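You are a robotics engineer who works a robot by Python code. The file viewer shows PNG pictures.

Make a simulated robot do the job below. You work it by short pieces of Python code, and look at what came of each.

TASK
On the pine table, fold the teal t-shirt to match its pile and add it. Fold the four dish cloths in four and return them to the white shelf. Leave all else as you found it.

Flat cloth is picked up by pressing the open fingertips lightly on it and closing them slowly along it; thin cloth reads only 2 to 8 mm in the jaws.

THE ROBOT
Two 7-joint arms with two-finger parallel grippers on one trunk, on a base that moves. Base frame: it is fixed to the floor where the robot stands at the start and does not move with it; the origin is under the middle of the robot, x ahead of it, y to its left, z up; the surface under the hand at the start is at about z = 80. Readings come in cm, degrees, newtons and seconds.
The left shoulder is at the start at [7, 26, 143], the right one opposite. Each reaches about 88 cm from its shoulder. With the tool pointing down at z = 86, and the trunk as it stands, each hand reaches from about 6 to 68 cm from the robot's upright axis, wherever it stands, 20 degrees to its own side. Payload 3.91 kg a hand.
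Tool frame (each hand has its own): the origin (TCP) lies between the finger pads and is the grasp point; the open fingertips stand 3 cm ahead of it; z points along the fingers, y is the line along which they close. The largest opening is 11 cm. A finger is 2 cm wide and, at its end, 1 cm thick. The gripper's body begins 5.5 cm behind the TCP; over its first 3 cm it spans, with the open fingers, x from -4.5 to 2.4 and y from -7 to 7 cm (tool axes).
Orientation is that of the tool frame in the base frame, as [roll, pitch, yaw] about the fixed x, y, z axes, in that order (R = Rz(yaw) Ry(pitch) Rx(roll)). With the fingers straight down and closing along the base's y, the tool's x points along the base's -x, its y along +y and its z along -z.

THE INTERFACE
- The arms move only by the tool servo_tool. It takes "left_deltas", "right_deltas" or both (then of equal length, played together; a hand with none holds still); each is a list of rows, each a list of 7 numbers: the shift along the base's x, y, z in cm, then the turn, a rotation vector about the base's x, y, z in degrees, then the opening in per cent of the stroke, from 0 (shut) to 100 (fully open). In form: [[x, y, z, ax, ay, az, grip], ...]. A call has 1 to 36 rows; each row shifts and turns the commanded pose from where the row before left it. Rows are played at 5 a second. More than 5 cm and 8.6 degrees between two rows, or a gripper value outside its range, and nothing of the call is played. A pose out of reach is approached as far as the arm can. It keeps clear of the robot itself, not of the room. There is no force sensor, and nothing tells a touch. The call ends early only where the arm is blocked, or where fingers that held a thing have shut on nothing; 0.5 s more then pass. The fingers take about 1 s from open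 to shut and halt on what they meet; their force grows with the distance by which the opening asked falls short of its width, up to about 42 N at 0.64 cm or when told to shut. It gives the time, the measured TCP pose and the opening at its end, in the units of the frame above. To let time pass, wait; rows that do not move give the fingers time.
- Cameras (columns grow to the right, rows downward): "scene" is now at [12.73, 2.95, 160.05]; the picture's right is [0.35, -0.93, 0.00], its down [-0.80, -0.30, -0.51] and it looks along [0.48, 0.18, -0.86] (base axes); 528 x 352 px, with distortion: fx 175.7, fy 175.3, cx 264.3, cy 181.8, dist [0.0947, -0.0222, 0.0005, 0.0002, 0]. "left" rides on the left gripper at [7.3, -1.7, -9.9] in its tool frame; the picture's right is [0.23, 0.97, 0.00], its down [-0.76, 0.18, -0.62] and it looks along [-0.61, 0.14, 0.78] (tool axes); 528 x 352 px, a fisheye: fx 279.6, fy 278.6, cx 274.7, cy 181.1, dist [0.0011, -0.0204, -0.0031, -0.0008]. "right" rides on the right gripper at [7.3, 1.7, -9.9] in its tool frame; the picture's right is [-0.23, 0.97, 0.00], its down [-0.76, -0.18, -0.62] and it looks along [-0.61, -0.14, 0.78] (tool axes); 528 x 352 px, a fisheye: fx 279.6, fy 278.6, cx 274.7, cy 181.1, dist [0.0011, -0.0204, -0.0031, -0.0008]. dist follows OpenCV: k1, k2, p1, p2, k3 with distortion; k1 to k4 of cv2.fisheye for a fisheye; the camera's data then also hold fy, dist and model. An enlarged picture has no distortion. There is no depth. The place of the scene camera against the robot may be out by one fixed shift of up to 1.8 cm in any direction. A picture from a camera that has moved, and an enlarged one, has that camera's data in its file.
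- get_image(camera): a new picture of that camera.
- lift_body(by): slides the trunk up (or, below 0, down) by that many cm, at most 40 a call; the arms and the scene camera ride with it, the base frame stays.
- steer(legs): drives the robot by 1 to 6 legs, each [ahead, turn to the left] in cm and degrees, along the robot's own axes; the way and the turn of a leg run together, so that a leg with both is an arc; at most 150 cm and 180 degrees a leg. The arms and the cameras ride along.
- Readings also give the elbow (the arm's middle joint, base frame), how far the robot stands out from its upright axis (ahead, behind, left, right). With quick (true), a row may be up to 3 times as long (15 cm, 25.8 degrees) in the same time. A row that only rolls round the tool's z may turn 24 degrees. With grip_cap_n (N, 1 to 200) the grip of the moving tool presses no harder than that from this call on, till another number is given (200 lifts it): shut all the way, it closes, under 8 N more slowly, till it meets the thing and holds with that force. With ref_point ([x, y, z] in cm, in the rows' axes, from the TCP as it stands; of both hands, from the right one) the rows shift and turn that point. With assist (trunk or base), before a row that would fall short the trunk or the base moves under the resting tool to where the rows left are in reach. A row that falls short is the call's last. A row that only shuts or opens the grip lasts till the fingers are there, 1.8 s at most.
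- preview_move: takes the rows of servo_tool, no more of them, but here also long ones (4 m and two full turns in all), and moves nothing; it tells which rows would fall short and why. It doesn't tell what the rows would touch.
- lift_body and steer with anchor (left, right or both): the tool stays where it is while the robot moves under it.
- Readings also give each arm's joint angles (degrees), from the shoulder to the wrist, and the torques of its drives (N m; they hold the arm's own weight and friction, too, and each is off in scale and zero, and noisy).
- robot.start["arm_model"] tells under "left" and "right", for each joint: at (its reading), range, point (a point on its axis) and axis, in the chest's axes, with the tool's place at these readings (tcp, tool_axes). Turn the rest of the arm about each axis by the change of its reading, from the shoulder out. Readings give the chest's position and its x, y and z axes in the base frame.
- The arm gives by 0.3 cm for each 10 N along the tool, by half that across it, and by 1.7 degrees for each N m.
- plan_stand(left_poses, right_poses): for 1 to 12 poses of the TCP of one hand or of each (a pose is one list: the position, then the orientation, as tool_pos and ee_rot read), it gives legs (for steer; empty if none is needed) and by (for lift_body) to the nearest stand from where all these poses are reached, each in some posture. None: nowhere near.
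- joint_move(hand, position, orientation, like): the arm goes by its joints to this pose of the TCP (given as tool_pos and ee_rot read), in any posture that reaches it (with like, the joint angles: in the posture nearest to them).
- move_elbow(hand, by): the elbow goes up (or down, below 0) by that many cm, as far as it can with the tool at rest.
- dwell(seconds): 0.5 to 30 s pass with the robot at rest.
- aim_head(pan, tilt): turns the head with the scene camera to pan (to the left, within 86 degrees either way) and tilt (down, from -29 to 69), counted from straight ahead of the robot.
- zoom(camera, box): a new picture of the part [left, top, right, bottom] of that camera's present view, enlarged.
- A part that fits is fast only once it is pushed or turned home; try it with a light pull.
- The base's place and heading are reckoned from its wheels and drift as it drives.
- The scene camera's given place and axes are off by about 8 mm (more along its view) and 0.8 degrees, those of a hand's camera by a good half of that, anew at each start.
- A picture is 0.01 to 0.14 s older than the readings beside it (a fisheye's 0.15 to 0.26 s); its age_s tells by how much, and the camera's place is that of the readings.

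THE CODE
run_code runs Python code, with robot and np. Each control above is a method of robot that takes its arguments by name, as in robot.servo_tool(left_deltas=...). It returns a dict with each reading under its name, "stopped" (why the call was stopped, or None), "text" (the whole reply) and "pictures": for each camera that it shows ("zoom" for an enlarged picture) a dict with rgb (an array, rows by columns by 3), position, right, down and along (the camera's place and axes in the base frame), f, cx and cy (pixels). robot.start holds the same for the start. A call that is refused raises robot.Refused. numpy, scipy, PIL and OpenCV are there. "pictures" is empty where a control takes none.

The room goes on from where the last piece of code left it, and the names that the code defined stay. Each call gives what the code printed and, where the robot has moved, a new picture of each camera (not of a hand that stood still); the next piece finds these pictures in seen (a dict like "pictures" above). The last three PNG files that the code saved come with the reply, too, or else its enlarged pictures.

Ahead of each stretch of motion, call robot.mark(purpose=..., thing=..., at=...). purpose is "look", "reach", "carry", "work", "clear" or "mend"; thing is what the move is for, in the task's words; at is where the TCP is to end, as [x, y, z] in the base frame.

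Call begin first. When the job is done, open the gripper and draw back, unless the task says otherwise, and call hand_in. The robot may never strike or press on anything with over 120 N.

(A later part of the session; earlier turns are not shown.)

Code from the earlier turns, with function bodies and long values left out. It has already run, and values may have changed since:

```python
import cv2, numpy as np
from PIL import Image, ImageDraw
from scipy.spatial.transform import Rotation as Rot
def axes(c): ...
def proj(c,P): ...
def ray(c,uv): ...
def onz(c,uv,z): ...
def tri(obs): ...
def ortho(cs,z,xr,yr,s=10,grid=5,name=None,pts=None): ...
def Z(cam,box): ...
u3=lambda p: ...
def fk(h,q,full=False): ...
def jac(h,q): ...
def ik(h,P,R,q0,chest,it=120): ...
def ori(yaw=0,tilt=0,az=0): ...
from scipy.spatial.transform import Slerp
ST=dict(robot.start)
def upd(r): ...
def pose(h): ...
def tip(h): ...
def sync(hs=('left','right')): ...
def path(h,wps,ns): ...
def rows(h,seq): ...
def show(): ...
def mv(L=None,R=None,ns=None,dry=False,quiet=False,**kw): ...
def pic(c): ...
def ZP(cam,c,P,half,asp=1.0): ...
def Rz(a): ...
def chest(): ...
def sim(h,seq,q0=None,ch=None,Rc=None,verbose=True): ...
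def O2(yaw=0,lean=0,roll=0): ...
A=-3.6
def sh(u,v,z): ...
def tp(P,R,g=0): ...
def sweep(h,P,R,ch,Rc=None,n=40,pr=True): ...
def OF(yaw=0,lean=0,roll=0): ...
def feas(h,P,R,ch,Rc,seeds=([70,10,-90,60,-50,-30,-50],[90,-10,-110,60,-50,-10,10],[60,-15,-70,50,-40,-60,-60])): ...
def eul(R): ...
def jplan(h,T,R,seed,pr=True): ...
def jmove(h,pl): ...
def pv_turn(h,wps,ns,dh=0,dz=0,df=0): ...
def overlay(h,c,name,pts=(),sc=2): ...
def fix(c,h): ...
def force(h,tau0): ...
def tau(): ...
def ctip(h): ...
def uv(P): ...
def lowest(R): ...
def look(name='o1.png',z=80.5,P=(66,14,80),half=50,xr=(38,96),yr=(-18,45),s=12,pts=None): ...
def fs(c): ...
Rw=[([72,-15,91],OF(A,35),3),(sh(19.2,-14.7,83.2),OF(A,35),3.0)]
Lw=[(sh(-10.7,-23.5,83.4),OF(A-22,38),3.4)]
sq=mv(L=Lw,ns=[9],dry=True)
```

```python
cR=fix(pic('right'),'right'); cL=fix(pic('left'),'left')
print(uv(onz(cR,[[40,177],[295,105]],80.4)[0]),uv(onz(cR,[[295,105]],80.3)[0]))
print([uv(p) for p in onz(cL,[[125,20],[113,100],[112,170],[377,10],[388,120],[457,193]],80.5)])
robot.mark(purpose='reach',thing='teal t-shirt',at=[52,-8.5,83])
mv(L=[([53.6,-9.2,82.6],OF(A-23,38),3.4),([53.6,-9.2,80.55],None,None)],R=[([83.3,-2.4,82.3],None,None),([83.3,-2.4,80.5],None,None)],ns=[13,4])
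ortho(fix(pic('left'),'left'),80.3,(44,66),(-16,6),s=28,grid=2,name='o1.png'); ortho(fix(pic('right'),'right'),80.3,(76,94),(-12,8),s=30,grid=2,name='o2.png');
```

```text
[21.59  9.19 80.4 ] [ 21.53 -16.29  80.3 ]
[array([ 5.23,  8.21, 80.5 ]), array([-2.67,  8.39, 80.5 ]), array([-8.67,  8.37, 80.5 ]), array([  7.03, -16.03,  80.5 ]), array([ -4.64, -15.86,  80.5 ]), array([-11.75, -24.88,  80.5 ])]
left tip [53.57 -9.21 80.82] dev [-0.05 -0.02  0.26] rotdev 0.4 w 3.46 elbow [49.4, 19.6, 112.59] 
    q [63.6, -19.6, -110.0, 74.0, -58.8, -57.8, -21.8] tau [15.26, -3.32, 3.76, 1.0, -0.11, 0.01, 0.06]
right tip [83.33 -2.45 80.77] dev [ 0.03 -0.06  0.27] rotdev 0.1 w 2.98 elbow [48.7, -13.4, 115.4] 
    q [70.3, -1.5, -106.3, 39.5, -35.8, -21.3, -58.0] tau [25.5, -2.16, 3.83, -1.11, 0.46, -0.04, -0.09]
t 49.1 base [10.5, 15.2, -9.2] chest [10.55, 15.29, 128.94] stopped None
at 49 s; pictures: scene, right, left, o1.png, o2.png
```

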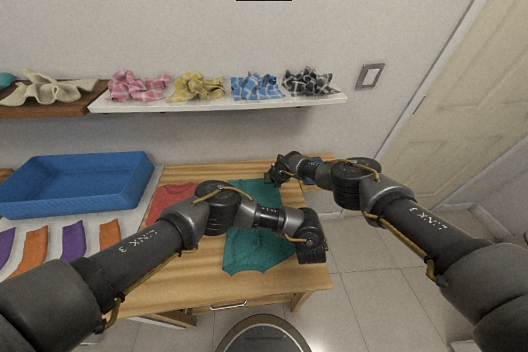

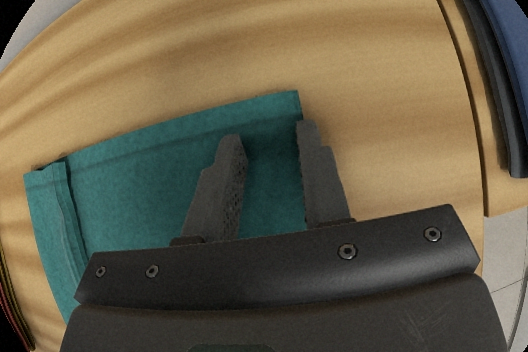

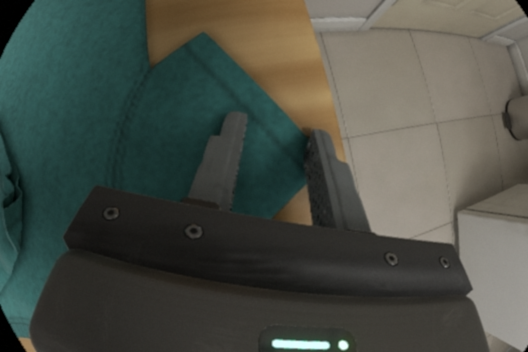

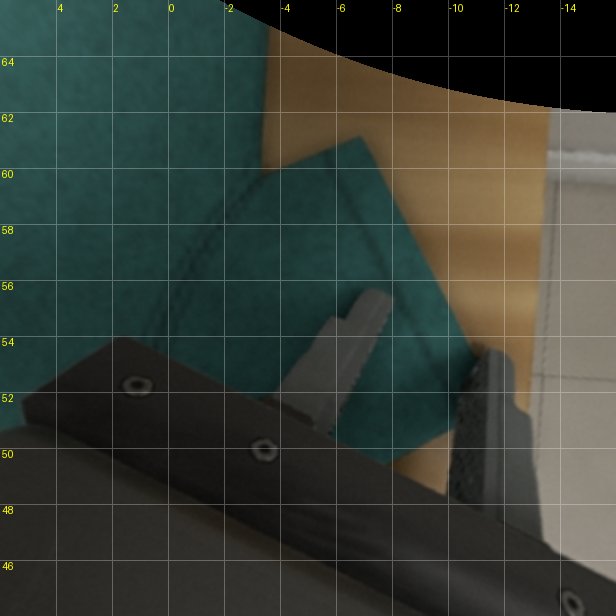

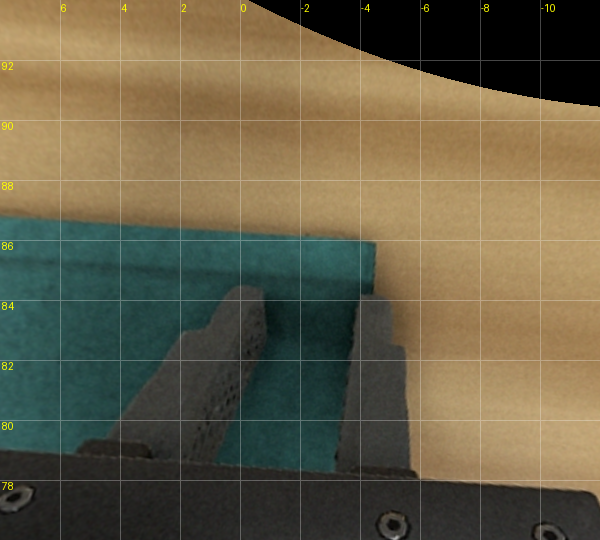

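```python
dR=Rz(A)@np.array([0,1.2,0]); dL=Rz(A-23)@np.array([0,1.4,0])
robot.mark(purpose='reach',thing='teal t-shirt',at=[52,-7,83])
mv(L=[(None,None,2.95),(ctip('left')+dL,None,0.4),(None,None,0)],R=[(None,None,2.6),(ctip('right')+dR,None,0.4),(None,None,0)],ns=[1,6,1])
print(uv(tip('left')),uv(tip('right')))
assert ST['left_width']>0.12 and ST['right_width']>0.12
robot.mark(purpose='work',thing='teal t-shirt',at=[82,6,84])
u=uv(tip('right'))[0]
mv(R=[(sh(u,-12.2,82.8),OF(A,36,-3),None),(sh(u,-9.6,83.9),OF(A,38,-8),None),(sh(u,-7.4,83.4),OF(A,40,-11),None),(sh(u,-6.0,82.0),OF(A,42,-12),None)],
   L=[(sh(-10.9,-18.8,86.8),OF(A-16,37,0),None),(sh(-11.3,-9.6,90.5),OF(A-5,35,-6),None),(sh(-11.5,-1.7,87.5),OF(A+3,32,-18),None),(sh(-11.6,2.1,82.6),OF(A+8,30,-28),None)],ns=[5,5,5,5])
line=[sh(u,v,0) for u in range(-20,24,3) for v in(9.0,-9.3)]
look(pts=line)
ortho(fix(pic('right'),'right'),80.6,(60,96),(-10,40),s=14,name='o2.png',pts=line); ortho(fix(pic('left'),'left'),80.6,(40,80),(-10,40),s=14,name='o3.png',pts=line);
```

```text
left tip [54.12 -8.03 80.8 ] dev [-0.12 -0.08  0.25] rotdev 0.2 w 0.21 elbow [50.2, 21.5, 111.6] 
    q [62.3, -16.2, -107.1, 76.8, -58.2, -60.1, -25.5] tau [15.81, -3.38, 4.31, 1.28, -0.07, 0.16, 0.13]
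right tip [83.38 -1.24 80.79] dev [ 0.   -0.04  0.28] rotdev 0.2 w 0.21 elbow [48.7, -12.1, 115.2] 
    q [70.0, -3.4, -106.1, 37.7, -36.3, -21.6, -57.8] tau [24.97, -1.92, 3.79, -0.82, 0.52, 0.06, 0.01]
t 51.7 base [10.5, 15.2, -9.2] chest [10.52, 15.27, 128.9] stopped None
[ -9.94 -21.75  80.8 ] [ 18.84 -13.14  80.79]
left tip [53.97 15.83 82.59] dev [ 0.   -0.05 -0.01] rotdev 0.3 w 0.19 elbow [58.4, 41.4, 119.1] 
    q [78.3, 14.6, -138.1, 121.9, -15.2, -70.9, 2.5] tau [17.86, -0.11, 3.29, 2.98, 0.32, -0.09, 0.09]
right tip [83.8   5.86 82.05] dev [-0.04 -0.04  0.05] rotdev 0.3 w 0.21 elbow [46.9, -1.7, 114.2] 
    q [66.6, -19.1, -108.1, 21.9, -35.7, -31.9, -64.5] tau [26.61, -4.31, 2.02, -1.08, 1.04, -0.47, 0.0]
t 56.2 base [10.5, 15.2, -9.2] chest [10.67, 15.21, 128.89] stopped None
at 57 s; pictures: scene, right, left, o1.png, o2.png, o3.png
```

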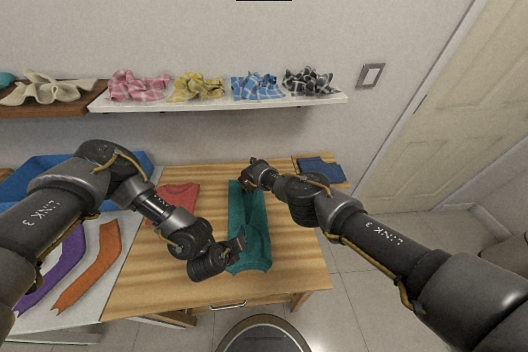

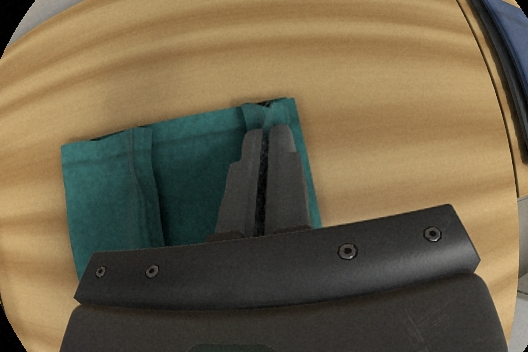

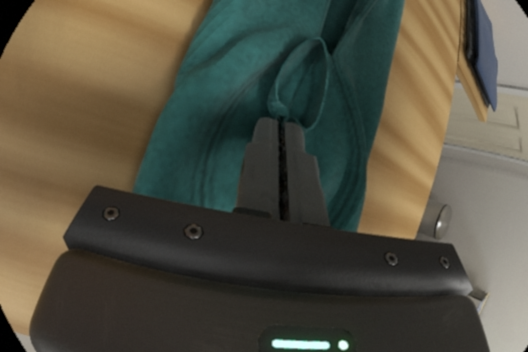

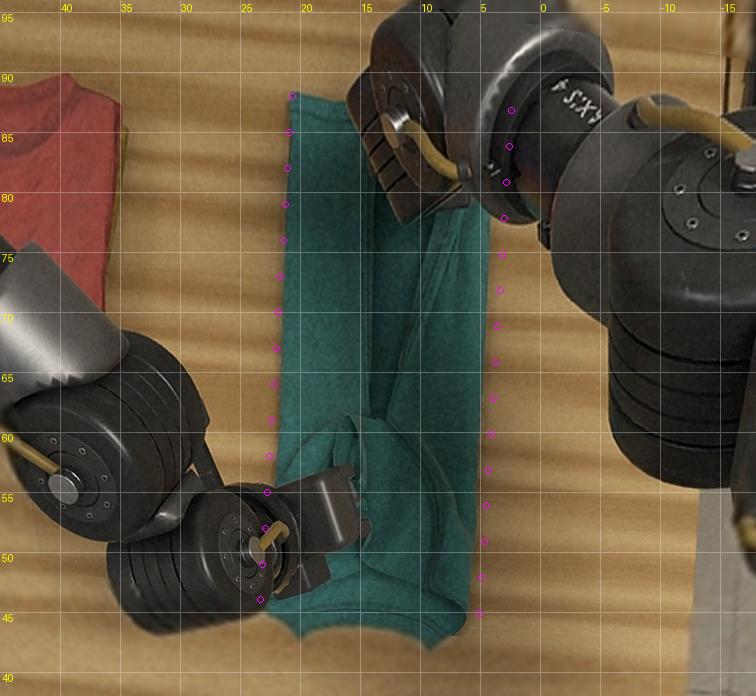

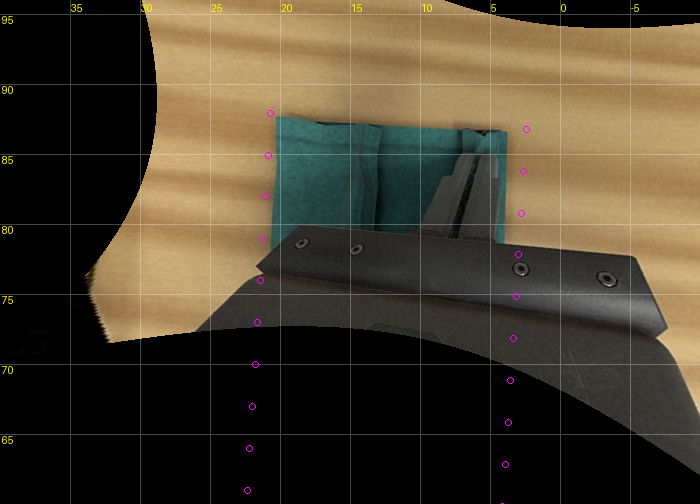

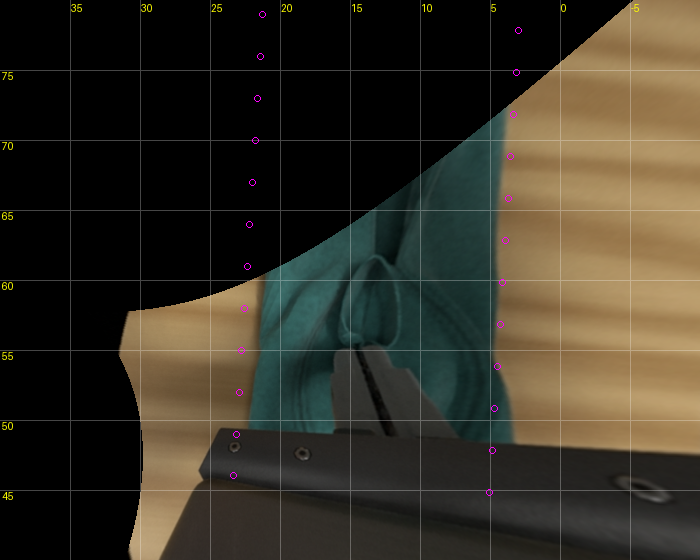

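```python
robot.mark(purpose='work',thing='teal t-shirt',at=[82,5,84])
mv(R=[(sh(u,-7.3,81.8),OF(A,41,-8),None)],L=[(sh(-11.6,0.7,82.2),None,None)],ns=[3],quiet=True)
robot.mark(purpose='clear',thing='teal t-shirt',at=[72,4,92])
mv(R=[(sh(u,-6.1,82.1),OF(A,41,-3),2.8),(sh(u-0.2,-2.8,82.3),OF(A,41,5),3.0),(sh(9,-9,90),OF(A,30,0),3.2)],
   L=[(sh(-11.6,1.9,82.7),OF(A+8,30,-18),3.0),(sh(-11.3,5.8,82.9),OF(A+6,30,-8),3.0),(sh(-12,14,90),OF(A,20,0),3.2)],ns=[4,4,6])
zz=look(pts=line)
Image.fromarray(zz['rgb']).resize((1056,708),Image.BICUBIC).save('o2.png')
```

```text
left tip [54.26 27.74 90.  ] dev [-0.05 -0.02  0.  ] rotdev 0.2 w 3.3 elbow [59.6, 42.8, 128.9] 
    q [92.8, 17.8, -125.2, 134.9, -73.6, -39.1, 32.5] tau [18.35, 0.09, 3.16, 0.68, -0.44, -0.33, 0.08]
right tip [73.83  3.47 90.05] dev [ 0.01 -0.04  0.05] rotdev 0.2 w 3.07 elbow [49.6, -17.4, 119.5] 
    q [75.8, 4.5, -91.4, 74.7, -67.1, -39.1, -33.5] tau [27.97, -1.79, 7.83, -0.1, 0.48, -0.35, 0.03]
t 61.3 base [10.5, 15.2, -9.2] chest [10.64, 15.26, 128.88] stopped None
at 61 s; pictures: scene, right, left, o1.png, o2.png
```

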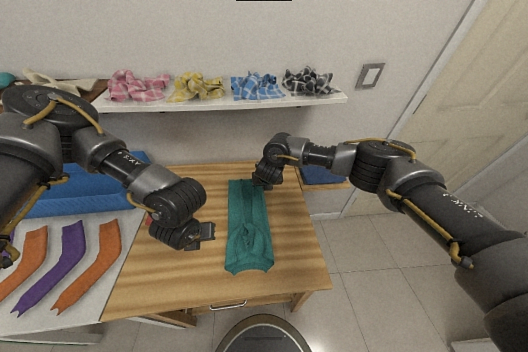

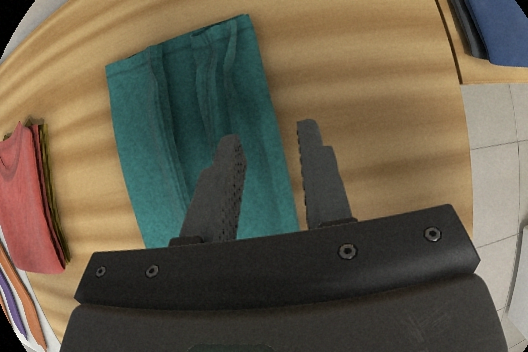

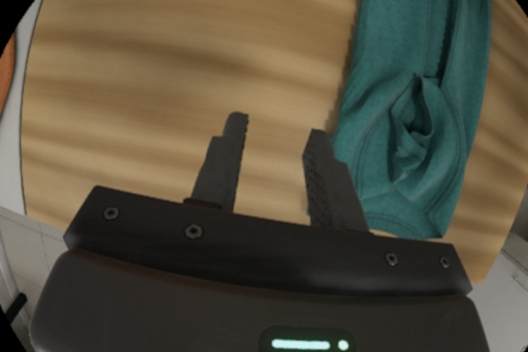

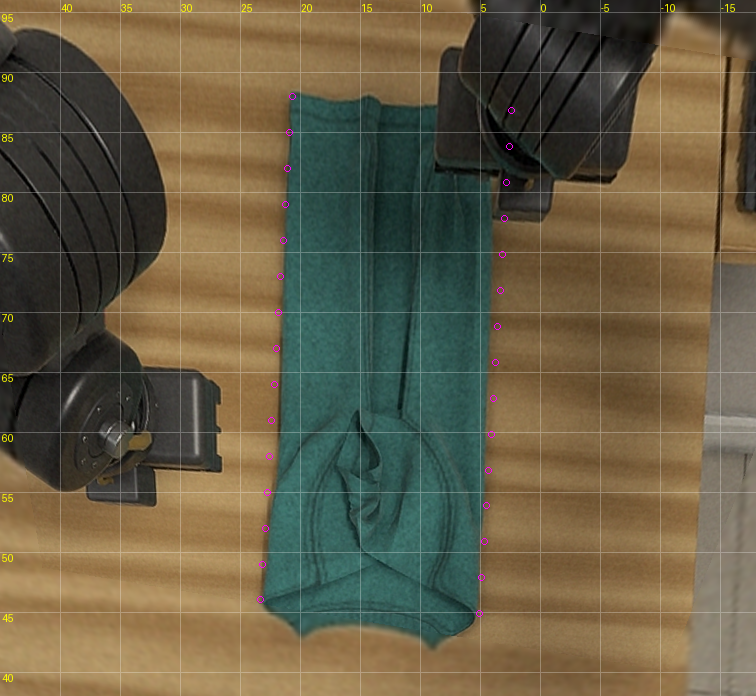

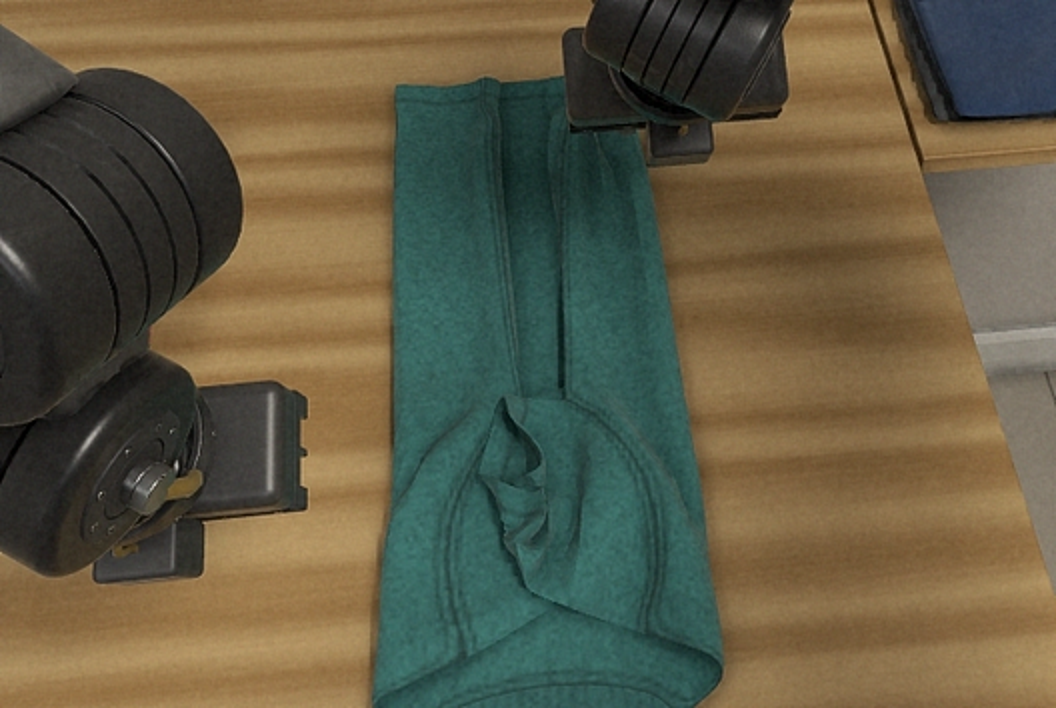

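```python
def OB(h,yaw,inw,fwd): return OF(yaw-90,inw,fwd) if h=='left' else OF(yaw+90,inw,-fwd)
def interp(wps,n=4):
    out=[]
    for (p0,R0),(p1,R1) in zip(wps[:-1],wps[1:]):
        sl=Slerp([0,1],Rot.from_matrix([R0,R1]))
        for s in np.arange(1,n+1)/n: out.append(tp(np.array(p0)*(1-s)+np.array(p1)*s,sl(s).as_matrix()))
    return out
for cz in (129,136,143):
  print('cz',cz)
  for h,s in(('left',1),('right',-1)):
    w=[(tip(h)+[0,0,cz-129],pose(h)[1]),(sh(-19,6.5*s,80.5),OB(h,A,30,0)),(sh(-19,6.5*s,100),OB(h,A,35,0)),(sh(-6,6.5*s,95),OB(h,A,30,-15)),(sh(2,6.5*s,82.5),OB(h,A,25,-25)),(sh(7,6.5*s,82.5),OB(h,A,25,-5))]
    o=sim(h,interp(w),ch=[10.66,15.3,cz])
    for q,e,el,wr in o[3::4]: print('  ',h,q.round(0),'%.1f'%e,el.round(0),wr.round(0))
Pc=np.array([66.5,44.5,0])
for hd in (15,25,32):
  for cz in (129,136,143):
    o=[]
    for h,s in(('left',1),('right',-1)):
        for P,R in [(Pc+[18,6*s-1,104],OB(h,A,20,50)),(Pc+[10,6*s,93],OB(h,A,25,40)),(Pc+[2,6*s,85.5],OB(h,A,25,25))]:
            e,q=feas(h,*tp(P,R)[:2],[10.66,15.3,cz],Rz(hd)); o.append('%.1f(%d)'%(e,q[1]))
    print(hd,cz,o)
```

```text
cz 129
   left [  64.   41. -111.  120.  -31.  -26. -117.] 0.0 [ 52.  58. 115.] [ 48.  32. 100.]
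   left [ 113.   35. -143.  142.  -13.  -18.  -93.] 0.2 [ 55.  55. 139.] [ 48.  33. 118.]
   left [ 107.   27. -142.  104.  -15.   23.  -91.] 0.0 [ 58.  49. 137.] [ 65.  31. 113.]
   left [  85.   12. -145.   58.  -15.   52.  -95.] 0.0 [ 59.  40. 123.] [ 77.  28. 101.]
   left [  89.   14. -145.   67.  -12.   30. -101.] 0.0 [ 60.  41. 126.] [ 75.  28. 102.]
   right [  67.   24. -110.  110.  -38.  -20. -115.] 0.0 [ 43. -29. 114.] [ 45.  -3. 100.]
   right [ 88.  29. -99. 132. -48. -10. -89.] 0.0 [ 45. -32. 127.] [ 45.  -5. 118.]
   right [  87.   17. -104.   87.  -52.   23. -107.] 0.0 [ 49. -25. 127.] [ 63.  -4. 113.]
   right [  75.  -13. -145.   23.  -31.   70. -108.] 0.5 [ 49.  -7. 117.] [ 74.  -3. 101.]
   right [  79.   -6. -130.   37.  -36.   41. -120.] 0.0 [ 50. -11. 120.] [ 73.  -3. 102.]
cz 136
   left [  60.   37. -118.  109.  -20.  -23. -125.] 0.0 [ 52.  56. 119.] [ 48.  32. 100.]
   left [  83.   45. -114.  136.  -35.  -22. -101.] 0.0 [ 54.  60. 131.] [ 48.  33. 118.]
   left [  84.   34. -114.   96.  -40.   16. -107.] 0.0 [ 57.  53. 131.] [ 65.  31. 113.]
   left [  70.    5. -133.   32.  -39.   57. -120.] 0.0 [ 56.  35. 121.] [ 77.  28. 101.]
   left [  73.   14. -121.   49.  -34.   28. -125.] 0.0 [ 58.  41. 123.] [ 75.  28. 102.]
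   right [  63.   21. -117.   99.  -27.  -17. -123.] 0.0 [ 43. -27. 118.] [ 45.  -3. 100.]
   right [  83.   28. -109.  126.  -39.  -15. -100.] 0.0 [ 45. -32. 131.] [ 45.  -5. 118.]
   right [  83.   14. -112.   81.  -45.   23. -110.] 0.0 [ 49. -24. 130.] [ 63.  -4. 113.]
   right [  69.  -11. -145.   24.  -22.   64. -103.] 3.1 [ 48.  -8. 121.] [ 72.  -4. 102.]
   right [  66.  -13. -145.   14.  -21.   53. -112.] 0.5 [ 47.  -6. 119.] [ 73.  -3. 103.]
cz 143
   left [  56.   30. -126.   95.   -9.  -17. -128.] 0.0 [ 51.  52. 123.] [ 48.  32. 100.]
   left [  77.   42. -123.  127.  -21.  -23. -114.] 0.0 [ 54.  58. 135.] [ 48.  33. 118.]
   left [  80.   29. -123.   88.  -30.   17. -109.] 0.0 [ 57.  50. 135.] [ 65.  31. 113.]
   left [  60.    1. -145.   18.  -15.   64. -103.] 1.6 [ 53.  34. 122.] [ 75.  28. 101.]
   left [  57.   -3. -131.    6.  -31.   50. -130.] 0.0 [ 51.  31. 121.] [ 75.  28. 102.]
   right [  58.   16. -124.   86.  -17.  -11. -127.] 0.0 [ 42. -24. 122.] [ 45.  -3. 100.]
   right [  77.   26. -118.  118.  -28.  -17. -110.] 0.0 [ 45. -31. 134.] [ 45.  -5. 118.]
   right [  78.   10. -119.   72.  -36.   25. -113.] 0.0 [ 49. -21. 134.] [ 63.  -4. 113.]
   right [  60.  -13. -145.   11.  -22.   64. -107.] 6.1 [ 45.  -6. 122.] [ 69.  -4. 104.]
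   right [  60.  -13. -145.   11.  -17.   48. -112.] 3.8 [ 45.  -6. 122.] [ 70.  -4. 104.]
15 129 ['0.0(23)', '0.0(29)', '0.0(30)', '0.0(-4)', '0.0(-2)', '0.0(-1)']
15 136 ['0.0(20)', '0.0(24)', '0.0(25)', '0.0(-6)', '0.0(-5)', '0.0(-5)']
15 143 ['0.0(15)', '0.0(17)', '0.0(18)', '0.0(-9)', '0.0(-9)', '0.0(-9)']
25 129 ['0.0(4)', '0.0(11)', '0.0(13)', '0.0(10)', '0.0(11)', '0.0(11)']
25 136 ['0.0(0)', '0.0(5)', '0.0(8)', '0.0(8)', '0.0(8)', '0.0(8)']
25 143 ['1.0(-8)', '1.3(-4)', '0.7(-2)', '0.0(5)', '0.0(4)', '0.0(3)']
32 129 ['0.4(-14)', '0.0(-2)', '0.0(0)', '0.0(21)', '0.0(21)', '0.0(20)']
32 136 ['1.8(-11)', '1.1(-11)', '0.0(-9)', '0.0(19)', '0.0(17)', '0.0(17)']
32 143 ['3.8(-10)', '3.8(-6)', '3.2(-6)', '0.0(15)', '0.0(13)', '0.0(13)']
at 61 s; pictures: none, as the robot has not moved
```

```python
robot.mark(purpose='reach',thing='teal t-shirt',at=[46,21,86])
upd(robot.steer(legs=[[0,7]])); sync()
BL=OB('left',A,28,0); BR=OB('right',A,28,0)
mv(L=[([49,27,88],OB('left',A+40,24,0),4),([46.3,20.3,84],BL,4)],R=[([58,3,89.5],OB('right',A-40,28,0),4),([45.5,8.3,84],BR,4)],ns=[8,7])
ortho(fix(pic('left'),'left'),80.5,(36,58),(0,28),s=26,grid=2,name='o1.png'); ortho(fix(pic('right'),'right'),80.5,(36,58),(0,28),s=26,grid=2,name='o2.png');
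```

```text
left tip [46.3  20.38 84.  ] dev [-0.01  0.08  0.  ] rotdev 0.1 w 3.9 elbow [50.9, 56.8, 116.7] 
    q [70.5, 31.3, -109.0, 121.1, -42.0, -24.2, -107.3] tau [16.81, 1.37, 5.5, 2.37, 0.58, 0.26, 0.03]
right tip [45.52  8.4  84.03] dev [0.03 0.11 0.03] rotdev 0.3 w 4.06 elbow [46.1, -29.0, 113.3] 
    q [63.5, 30.8, -98.7, 121.2, -50.8, -27.6, -104.6] tau [19.71, 2.05, 7.43, 2.32, 0.87, 0.09, 0.08]
t 66.4 base [10.96, 15.28, -2.1] chest [10.68, 15.27, 128.96] stopped None
at 66 s; pictures: scene, right, left, o1.png, o2.png
```

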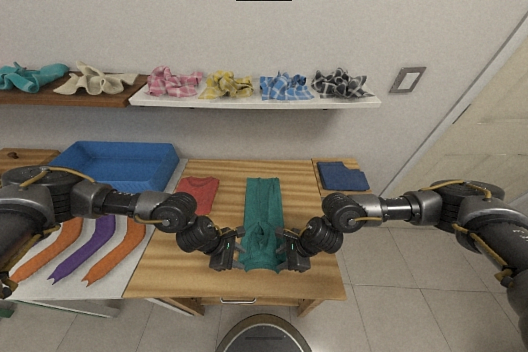

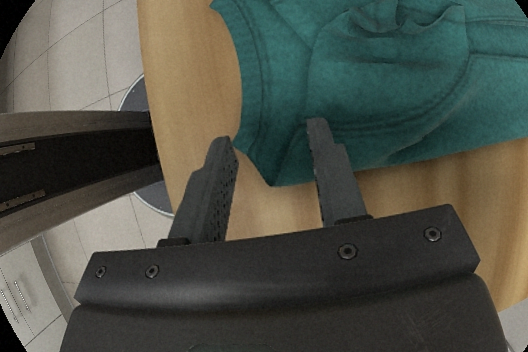

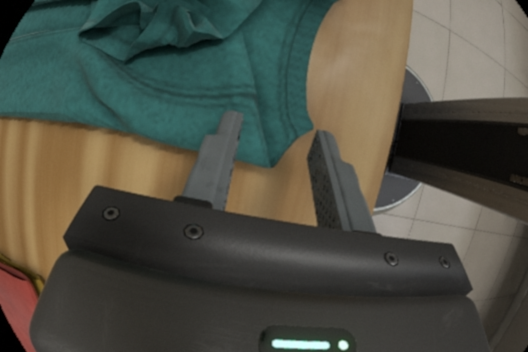

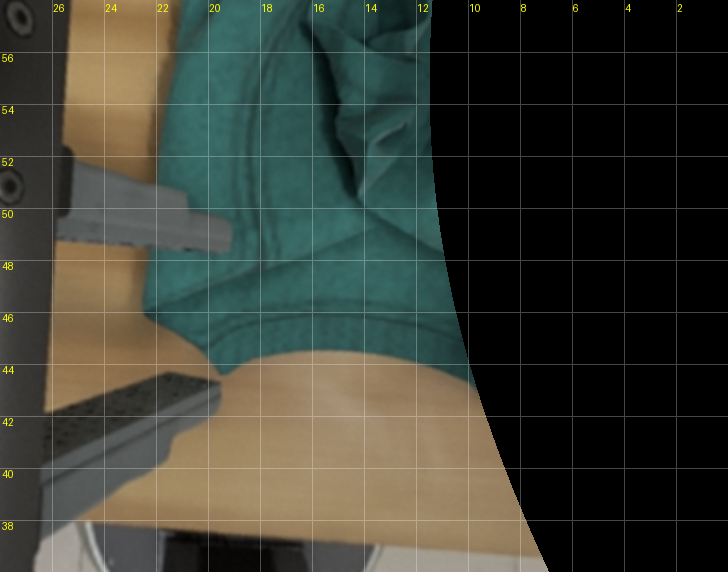

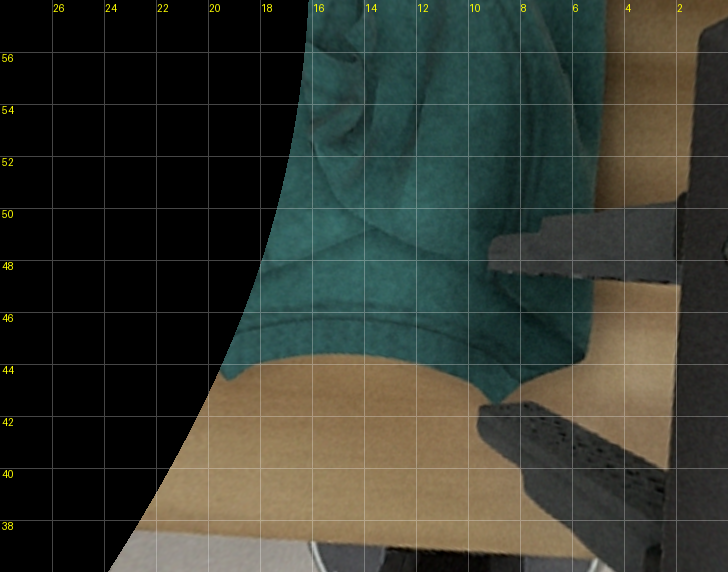

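```python
robot.mark(purpose='reach',thing='teal t-shirt',at=[47.5,21,83])
mv(L=[([46.75,19.7,81.5],None,None),([46.75,19.7,80.45],None,None)],R=[([45.6,8.3,81.5],None,None),([45.6,8.3,80.45],None,None)],ns=[3,3])
d=Rz(A)@np.array([1.3,0,0])
mv(L=[(None,None,3.5),(ctip('left')+d,None,0.5),(None,None,0)],R=[(None,None,3.5),(ctip('right')+d,None,0.5),(None,None,0)],ns=[1,6,1])
zl8=Z('left',[165,35,405,275]); zr8=Z('right',[155,45,395,285])
```

```text
left tip [46.74 19.78 80.76] dev [-0.05  0.09  0.3 ] rotdev 0.7 w 3.9 elbow [50.2, 56.2, 114.3] 
    q [66.3, 30.3, -109.3, 115.5, -38.5, -24.5, -113.2] tau [13.68, 1.21, 3.0, 1.81, -0.02, 0.51, 0.21]
right tip [45.61  8.45 80.77] dev [-0.01  0.15  0.32] rotdev 0.6 w 3.97 elbow [44.8, -29.1, 111.1] 
    q [59.0, 31.0, -99.2, 116.4, -46.3, -28.6, -112.3] tau [16.54, 1.91, 4.69, 1.36, 0.21, 0.01, 0.09]
t 68.3 base [10.96, 15.28, -2.0] chest [10.54, 15.26, 128.97] stopped None
left tip [47.94 19.64 80.78] dev [-0.1   0.03  0.32] rotdev 0.3 w 0.19 elbow [50.6, 55.9, 114.7] 
    q [67.1, 29.8, -108.8, 113.0, -39.3, -21.2, -113.7] tau [15.11, 1.64, 2.77, 0.9, -0.25, -0.14, 0.1]
right tip [46.77  8.32 80.79] dev [-0.12  0.1   0.34] rotdev 0.2 w 0.18 elbow [45.1, -29.0, 111.4] 
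    q [59.8, 30.9, -98.7, 114.3, -46.6, -25.9, -113.0] tau [17.86, 3.18, 5.3, 1.08, 0.08, -0.29, 0.04]
t 71.2 base [10.96, 15.28, -2.0] chest [10.52, 15.26, 128.96] stopped None
at 71 s; pictures: scene, right, left, 179_zoom.png, 180_zoom.png
```

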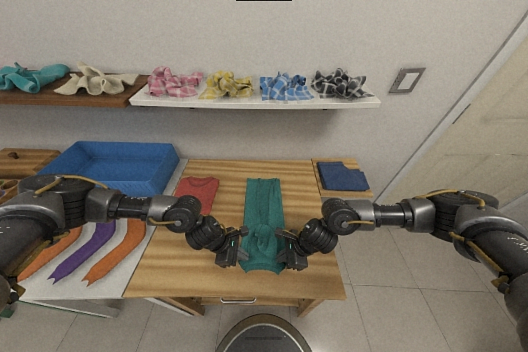

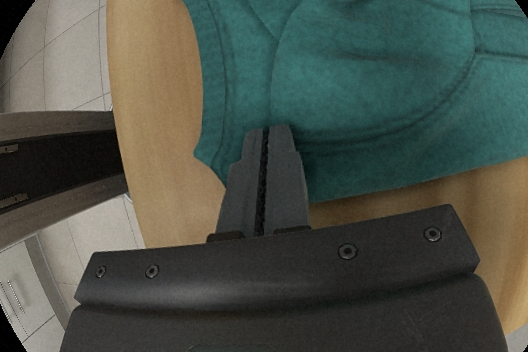

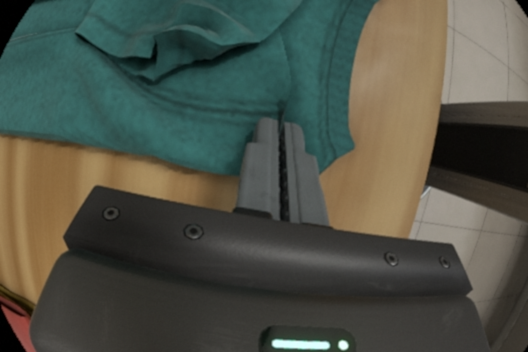

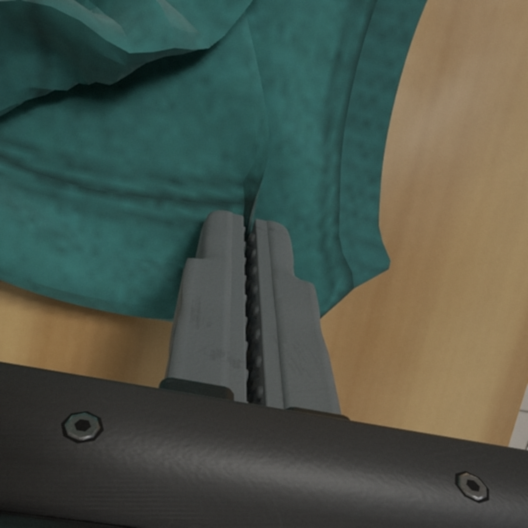

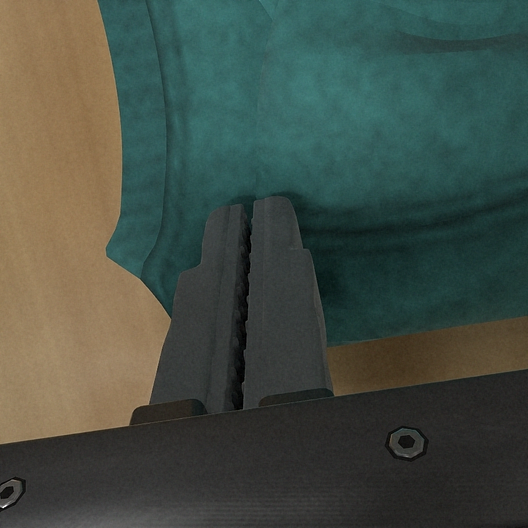

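```python
robot.mark(purpose='mend',thing='teal t-shirt',at=[46.5,21,83])
BL=OB('left',A,24,3.5); BR=OB('right',A,24,3.5)
mv(L=[(ctip('left')+[0,0,0.9],None,1.2),([46.9,19.5,82.2],BL,3.9)],R=[(ctip('right')+[0,0,0.9],None,1.2),([45.8,8.5,82.2],BR,3.9)],ns=[2,4])
ortho(fix(pic('left'),'left'),80.4,(38,56),(10,28),s=32,grid=2,name='o1.png'); ortho(fix(pic('right'),'right'),80.4,(38,56),(0,18),s=32,grid=2,name='o2.png');
```

```text
left tip [46.91 19.54 82.2 ] dev [0.01 0.03 0.  ] rotdev 0.2 w 3.87 elbow [51.8, 54.1, 115.7] 
    q [69.4, 26.9, -109.6, 119.0, -45.0, -30.0, -105.2] tau [19.0, 1.99, 4.72, 2.98, 0.41, 0.28, 0.11]
right tip [45.83  8.55 82.23] dev [0.01 0.05 0.02] rotdev 0.4 w 3.86 elbow [46.7, -27.0, 112.3] 
    q [62.4, 27.5, -100.2, 120.0, -53.2, -34.5, -103.5] tau [19.73, 0.59, 6.73, 2.37, 0.69, -0.09, 0.02]
t 72.9 base [10.96, 15.28, -2.0] chest [10.69, 15.22, 128.96] stopped None
at 73 s; pictures: scene, right, left, o1.png, o2.png
```

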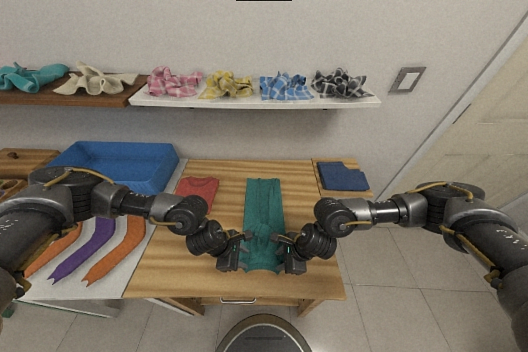

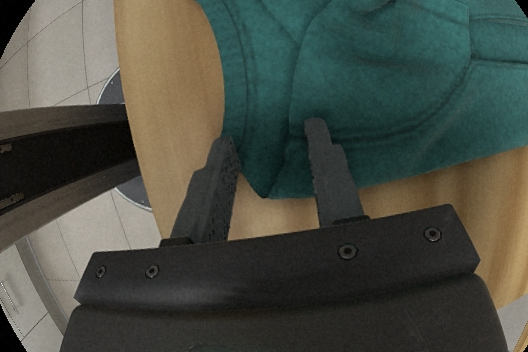

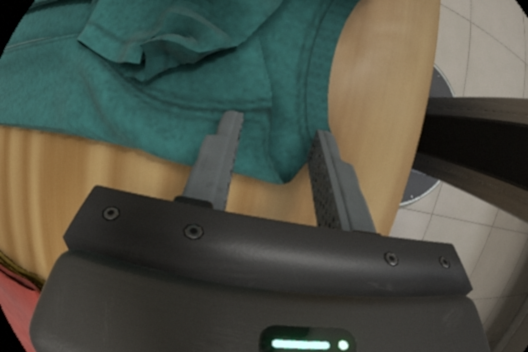

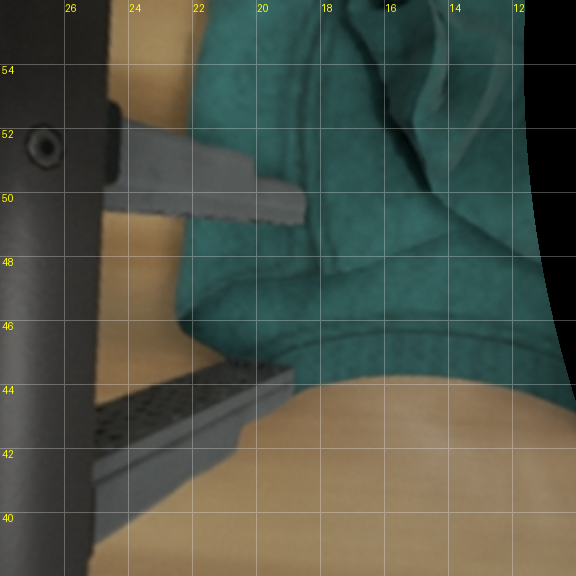

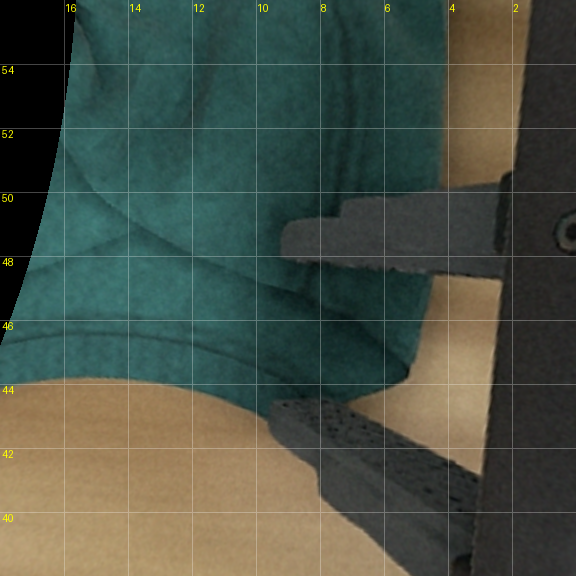

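```python
robot.mark(purpose='mend',thing='teal t-shirt',at=[48,21,83])
mv(L=[([47.2,19.5,80.36],None,None)],R=[([46.0,8.4,80.36],None,None)],ns=[4])
d=Rz(A)@np.array([1.3,0,0])
mv(L=[(None,None,3.5),(ctip('left')+d,None,0.5),(None,None,0)],R=[(None,None,3.5),(ctip('right')+d,None,0.5),(None,None,0)],ns=[1,6,1])
zl8=Z('left',[165,35,405,275]); zr8=Z('right',[155,45,395,285])
```

```text
left tip [47.1  19.56 80.67] dev [-0.09  0.06  0.31] rotdev 0.2 w 3.87 elbow [51.3, 54.2, 114.6] 
    q [67.5, 27.0, -109.8, 116.2, -43.0, -29.6, -108.7] tau [15.43, 1.5, 3.75, 0.17, 0.06, -0.15, 0.0]
right tip [45.96  8.49 80.7 ] dev [-0.06  0.09  0.33] rotdev 0.4 w 3.86 elbow [46.2, -27.2, 111.6] 
    q [61.2, 27.8, -101.5, 117.5, -49.7, -34.2, -107.4] tau [16.5, 2.54, 4.71, 1.18, -0.05, -0.08, 0.01]
t 74.0 base [10.96, 15.28, -2.0] chest [10.55, 15.27, 128.96] stopped None
left tip [48.36 19.43 80.71] dev [-0.14  0.03  0.34] rotdev 0.4 w 0.21 elbow [51.3, 54.3, 114.8] 
    q [67.9, 27.1, -109.2, 114.4, -42.6, -27.7, -110.3] tau [16.03, 2.09, 3.73, 0.27, -0.24, -0.34, 0.01]
right tip [47.17  8.4  80.72] dev [-0.13  0.07  0.35] rotdev 0.4 w 0.54 elbow [46.4, -27.3, 111.9] 
    q [61.7, 27.9, -100.8, 115.5, -49.5, -31.8, -108.6] tau [18.25, 2.21, 5.35, 0.66, 0.18, -0.33, 0.07]
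t 80.8 base [10.96, 15.28, -2.0] chest [10.5, 15.25, 128.92] stopped None
at 81 s; pictures: scene, right, left, 191_zoom.png, 192_zoom.png
```

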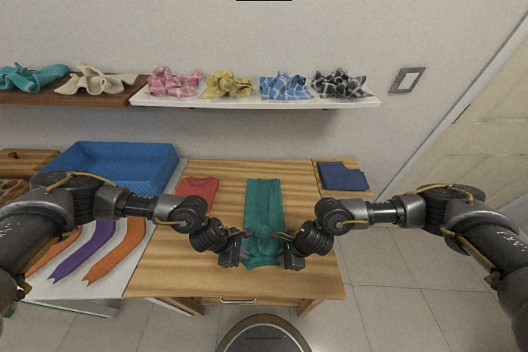

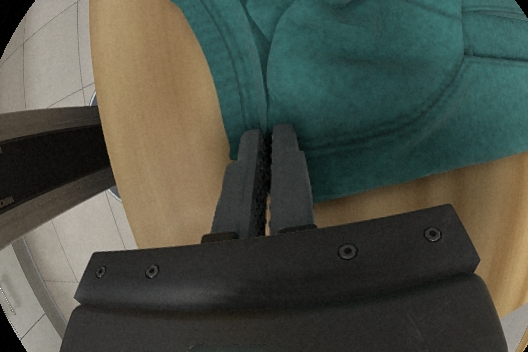

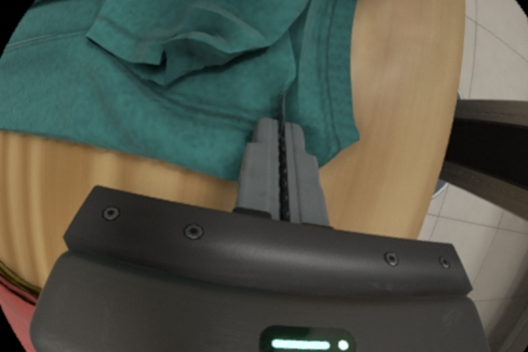

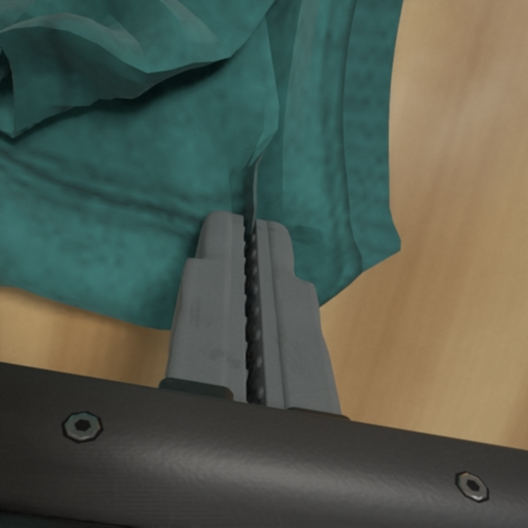

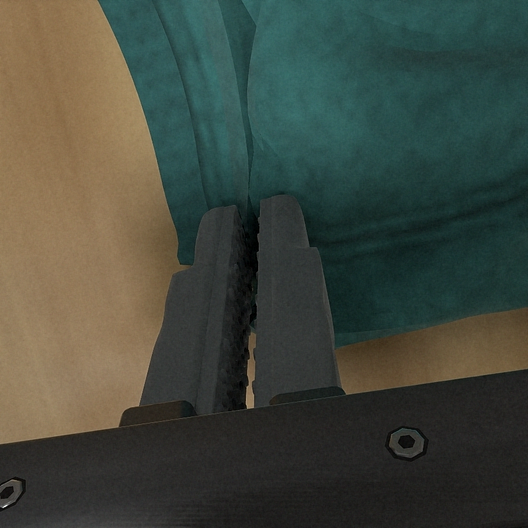

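```python
robot.mark(purpose='mend',thing='teal t-shirt',at=[46.3,20.7,84.5])
mv(L=[(ctip('left')+[0,0,0.9],None,1.2),([46.5,20.3,81.8],OB('left',A,8,4),4.8)],R=[(ctip('right')+[0,0,0.6],OB('right',A,28,3),None),(ctip('right')+[0,0,0.7],OB('right',A,36,2),None)],ns=[2,5])
cL=fix(Z('left',[165,35,405,275]),'left')
ortho([fix(pic('left'),'left'),cL],80.4,(38,56),(10,28),s=40,grid=2,name='o1.png');
```

```text
left tip [46.55 20.34 81.84] dev [0.05 0.03 0.05] rotdev 0.2 w 4.8 elbow [55.0, 44.6, 118.4] 
    q [75.7, 12.1, -113.8, 117.2, -64.3, -29.9, -80.9] tau [19.05, 0.04, 4.5, 1.84, -0.04, 0.14, 0.11]
right tip [47.35  8.33 81.14] dev [0.04 0.01 0.07] rotdev 0.3 w 0.51 elbow [42.2, -32.01, 110.4] 
    q [55.9, 36.3, -97.5, 114.7, -35.7, -23.2, -124.2] tau [17.46, 3.22, 6.84, 2.42, 1.11, 0.1, -0.02]
t 82.7 base [10.96, 15.28, -2.0] chest [10.65, 15.26, 128.88] stopped None
at 83 s; pictures: scene, right, left, o1.png
```

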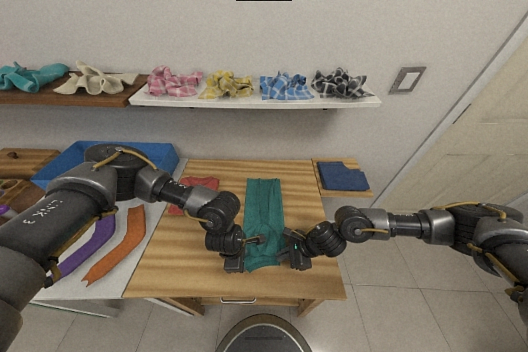

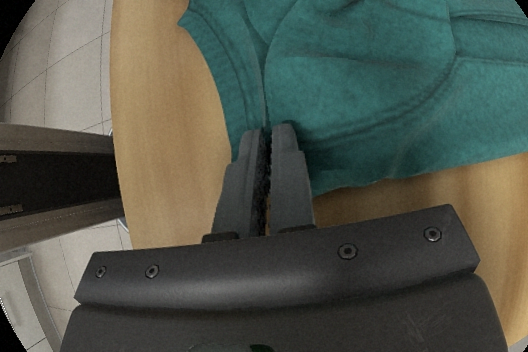

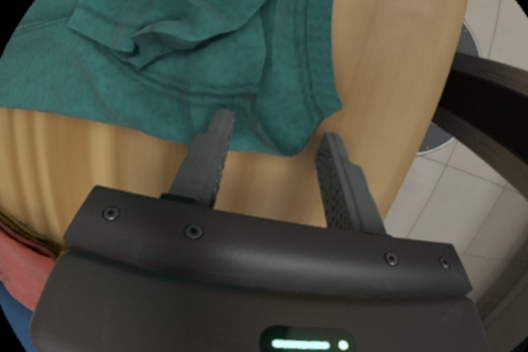

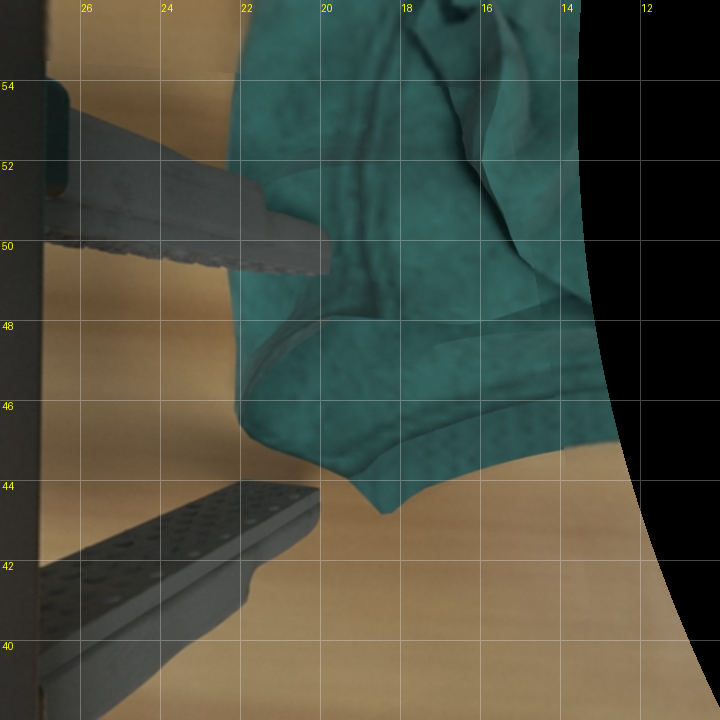

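```python
robot.mark(purpose='mend',thing='teal t-shirt',at=[48,20.5,83])
mv(L=[([46.45,20.1,80.08],OB('left',A,6,4.5),None)],ns=[3])
d=Rz(A)@np.array([1.6,0,-0.05]); c=ctip('left')
mv(L=[(None,None,4.3),(c+0.6*d,OB('left',A,6,7),2.0),(c+d,OB('left',A,6,11),0.5),(None,None,0)],ns=[1,5,3,1])
zl8=Z('left',[165,35,405,275])
```

```text
left tip [46.45 20.18 80.34] dev [0.   0.07 0.26] rotdev 0.2 w 4.78 elbow [54.8, 43.3, 117.4] 
    q [74.2, 10.0, -115.0, 114.5, -65.1, -31.0, -80.8] tau [15.82, -0.4, 4.12, 0.83, 0.25, 0.07, 0.11]
right tip [47.34  8.32 81.13] dev [ 0.03 -0.    0.06] rotdev 0.3 w 0.51 elbow [42.3, -32.0, 110.4] 
    q [55.9, 36.3, -97.6, 114.7, -35.7, -23.3, -124.2] tau [17.69, 2.55, 6.88, 2.38, 1.07, 0.17, -0.03]
t 83.9 base [10.96, 15.28, -2.0] chest [10.63, 15.25, 128.9] stopped None
left tip [47.92 19.96 80.37] dev [-0.12 -0.03  0.34] rotdev 0.4 w 0.45 elbow [54.8, 42.8, 117.2] 
    q [74.0, 9.2, -116.3, 115.4, -65.7, -38.3, -78.8] tau [16.52, 0.85, 3.38, 0.48, -0.29, -0.11, 0.1]
right tip [47.3   8.31 81.13] dev [-0.01 -0.01  0.06] rotdev 0.3 w 0.51 elbow [42.3, -32.0, 110.4] 
    q [55.8, 36.3, -97.5, 114.7, -35.7, -23.3, -124.2] tau [18.39, 3.63, 6.46, 2.66, 0.9, 0.18, 0.05]
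t 86.6 base [10.96, 15.28, -2.0] chest [10.59, 15.22, 128.88] stopped None
at 87 s; pictures: scene, left, 203_zoom.png
```

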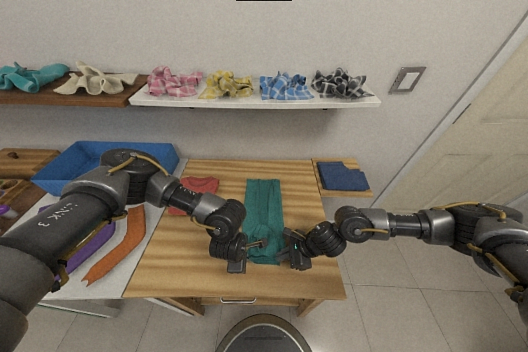

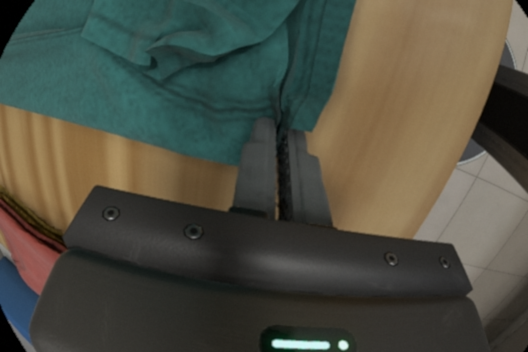

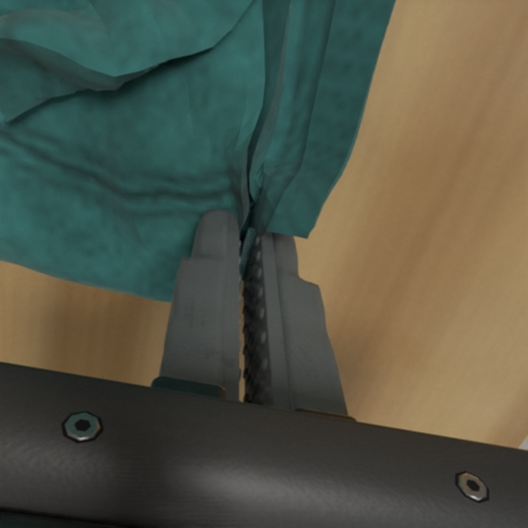

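```python
robot.mark(purpose='work',thing='teal t-shirt',at=[44,21.5,102])
mv(L=[([47.5,20.1,85],OB('left',A,16,5),None),([44.4,20.3,99.5],OB('left',A,30,0),None)],R=[([46.8,8.2,85],OB('right',A,33,2),None),([43.6,8.2,99.5],OB('right',A,30,0),None)],ns=[5,9])
zz=look(z=80.4,P=(60,14,86))
Image.fromarray(zz['rgb']).resize((1056,708),Image.BICUBIC).save('o2.png')
```

```text
left tip [44.4  20.38 99.5 ] dev [0.01 0.08 0.  ] rotdev 0.1 w 0.43 elbow [53.0, 57.1, 128.1] 
    q [89.6, 32.2, -99.8, 141.1, -54.2, -15.4, -79.0] tau [17.48, 0.25, 5.03, 0.33, 0.61, 0.17, 0.12]
right tip [43.55  8.24 99.52] dev [-0.05  0.05  0.02] rotdev 0.3 w 0.5 elbow [50.1, -28.7, 126.1] 
    q [85.6, 30.1, -93.9, 142.4, -60.7, -17.9, -72.8] tau [20.23, 0.61, 6.67, 0.22, 0.77, -0.16, 0.0]
t 89.9 base [10.96, 15.28, -2.0] chest [10.65, 15.25, 128.87] stopped None
at 91 s; pictures: scene, right, left, o1.png, o2.png
```

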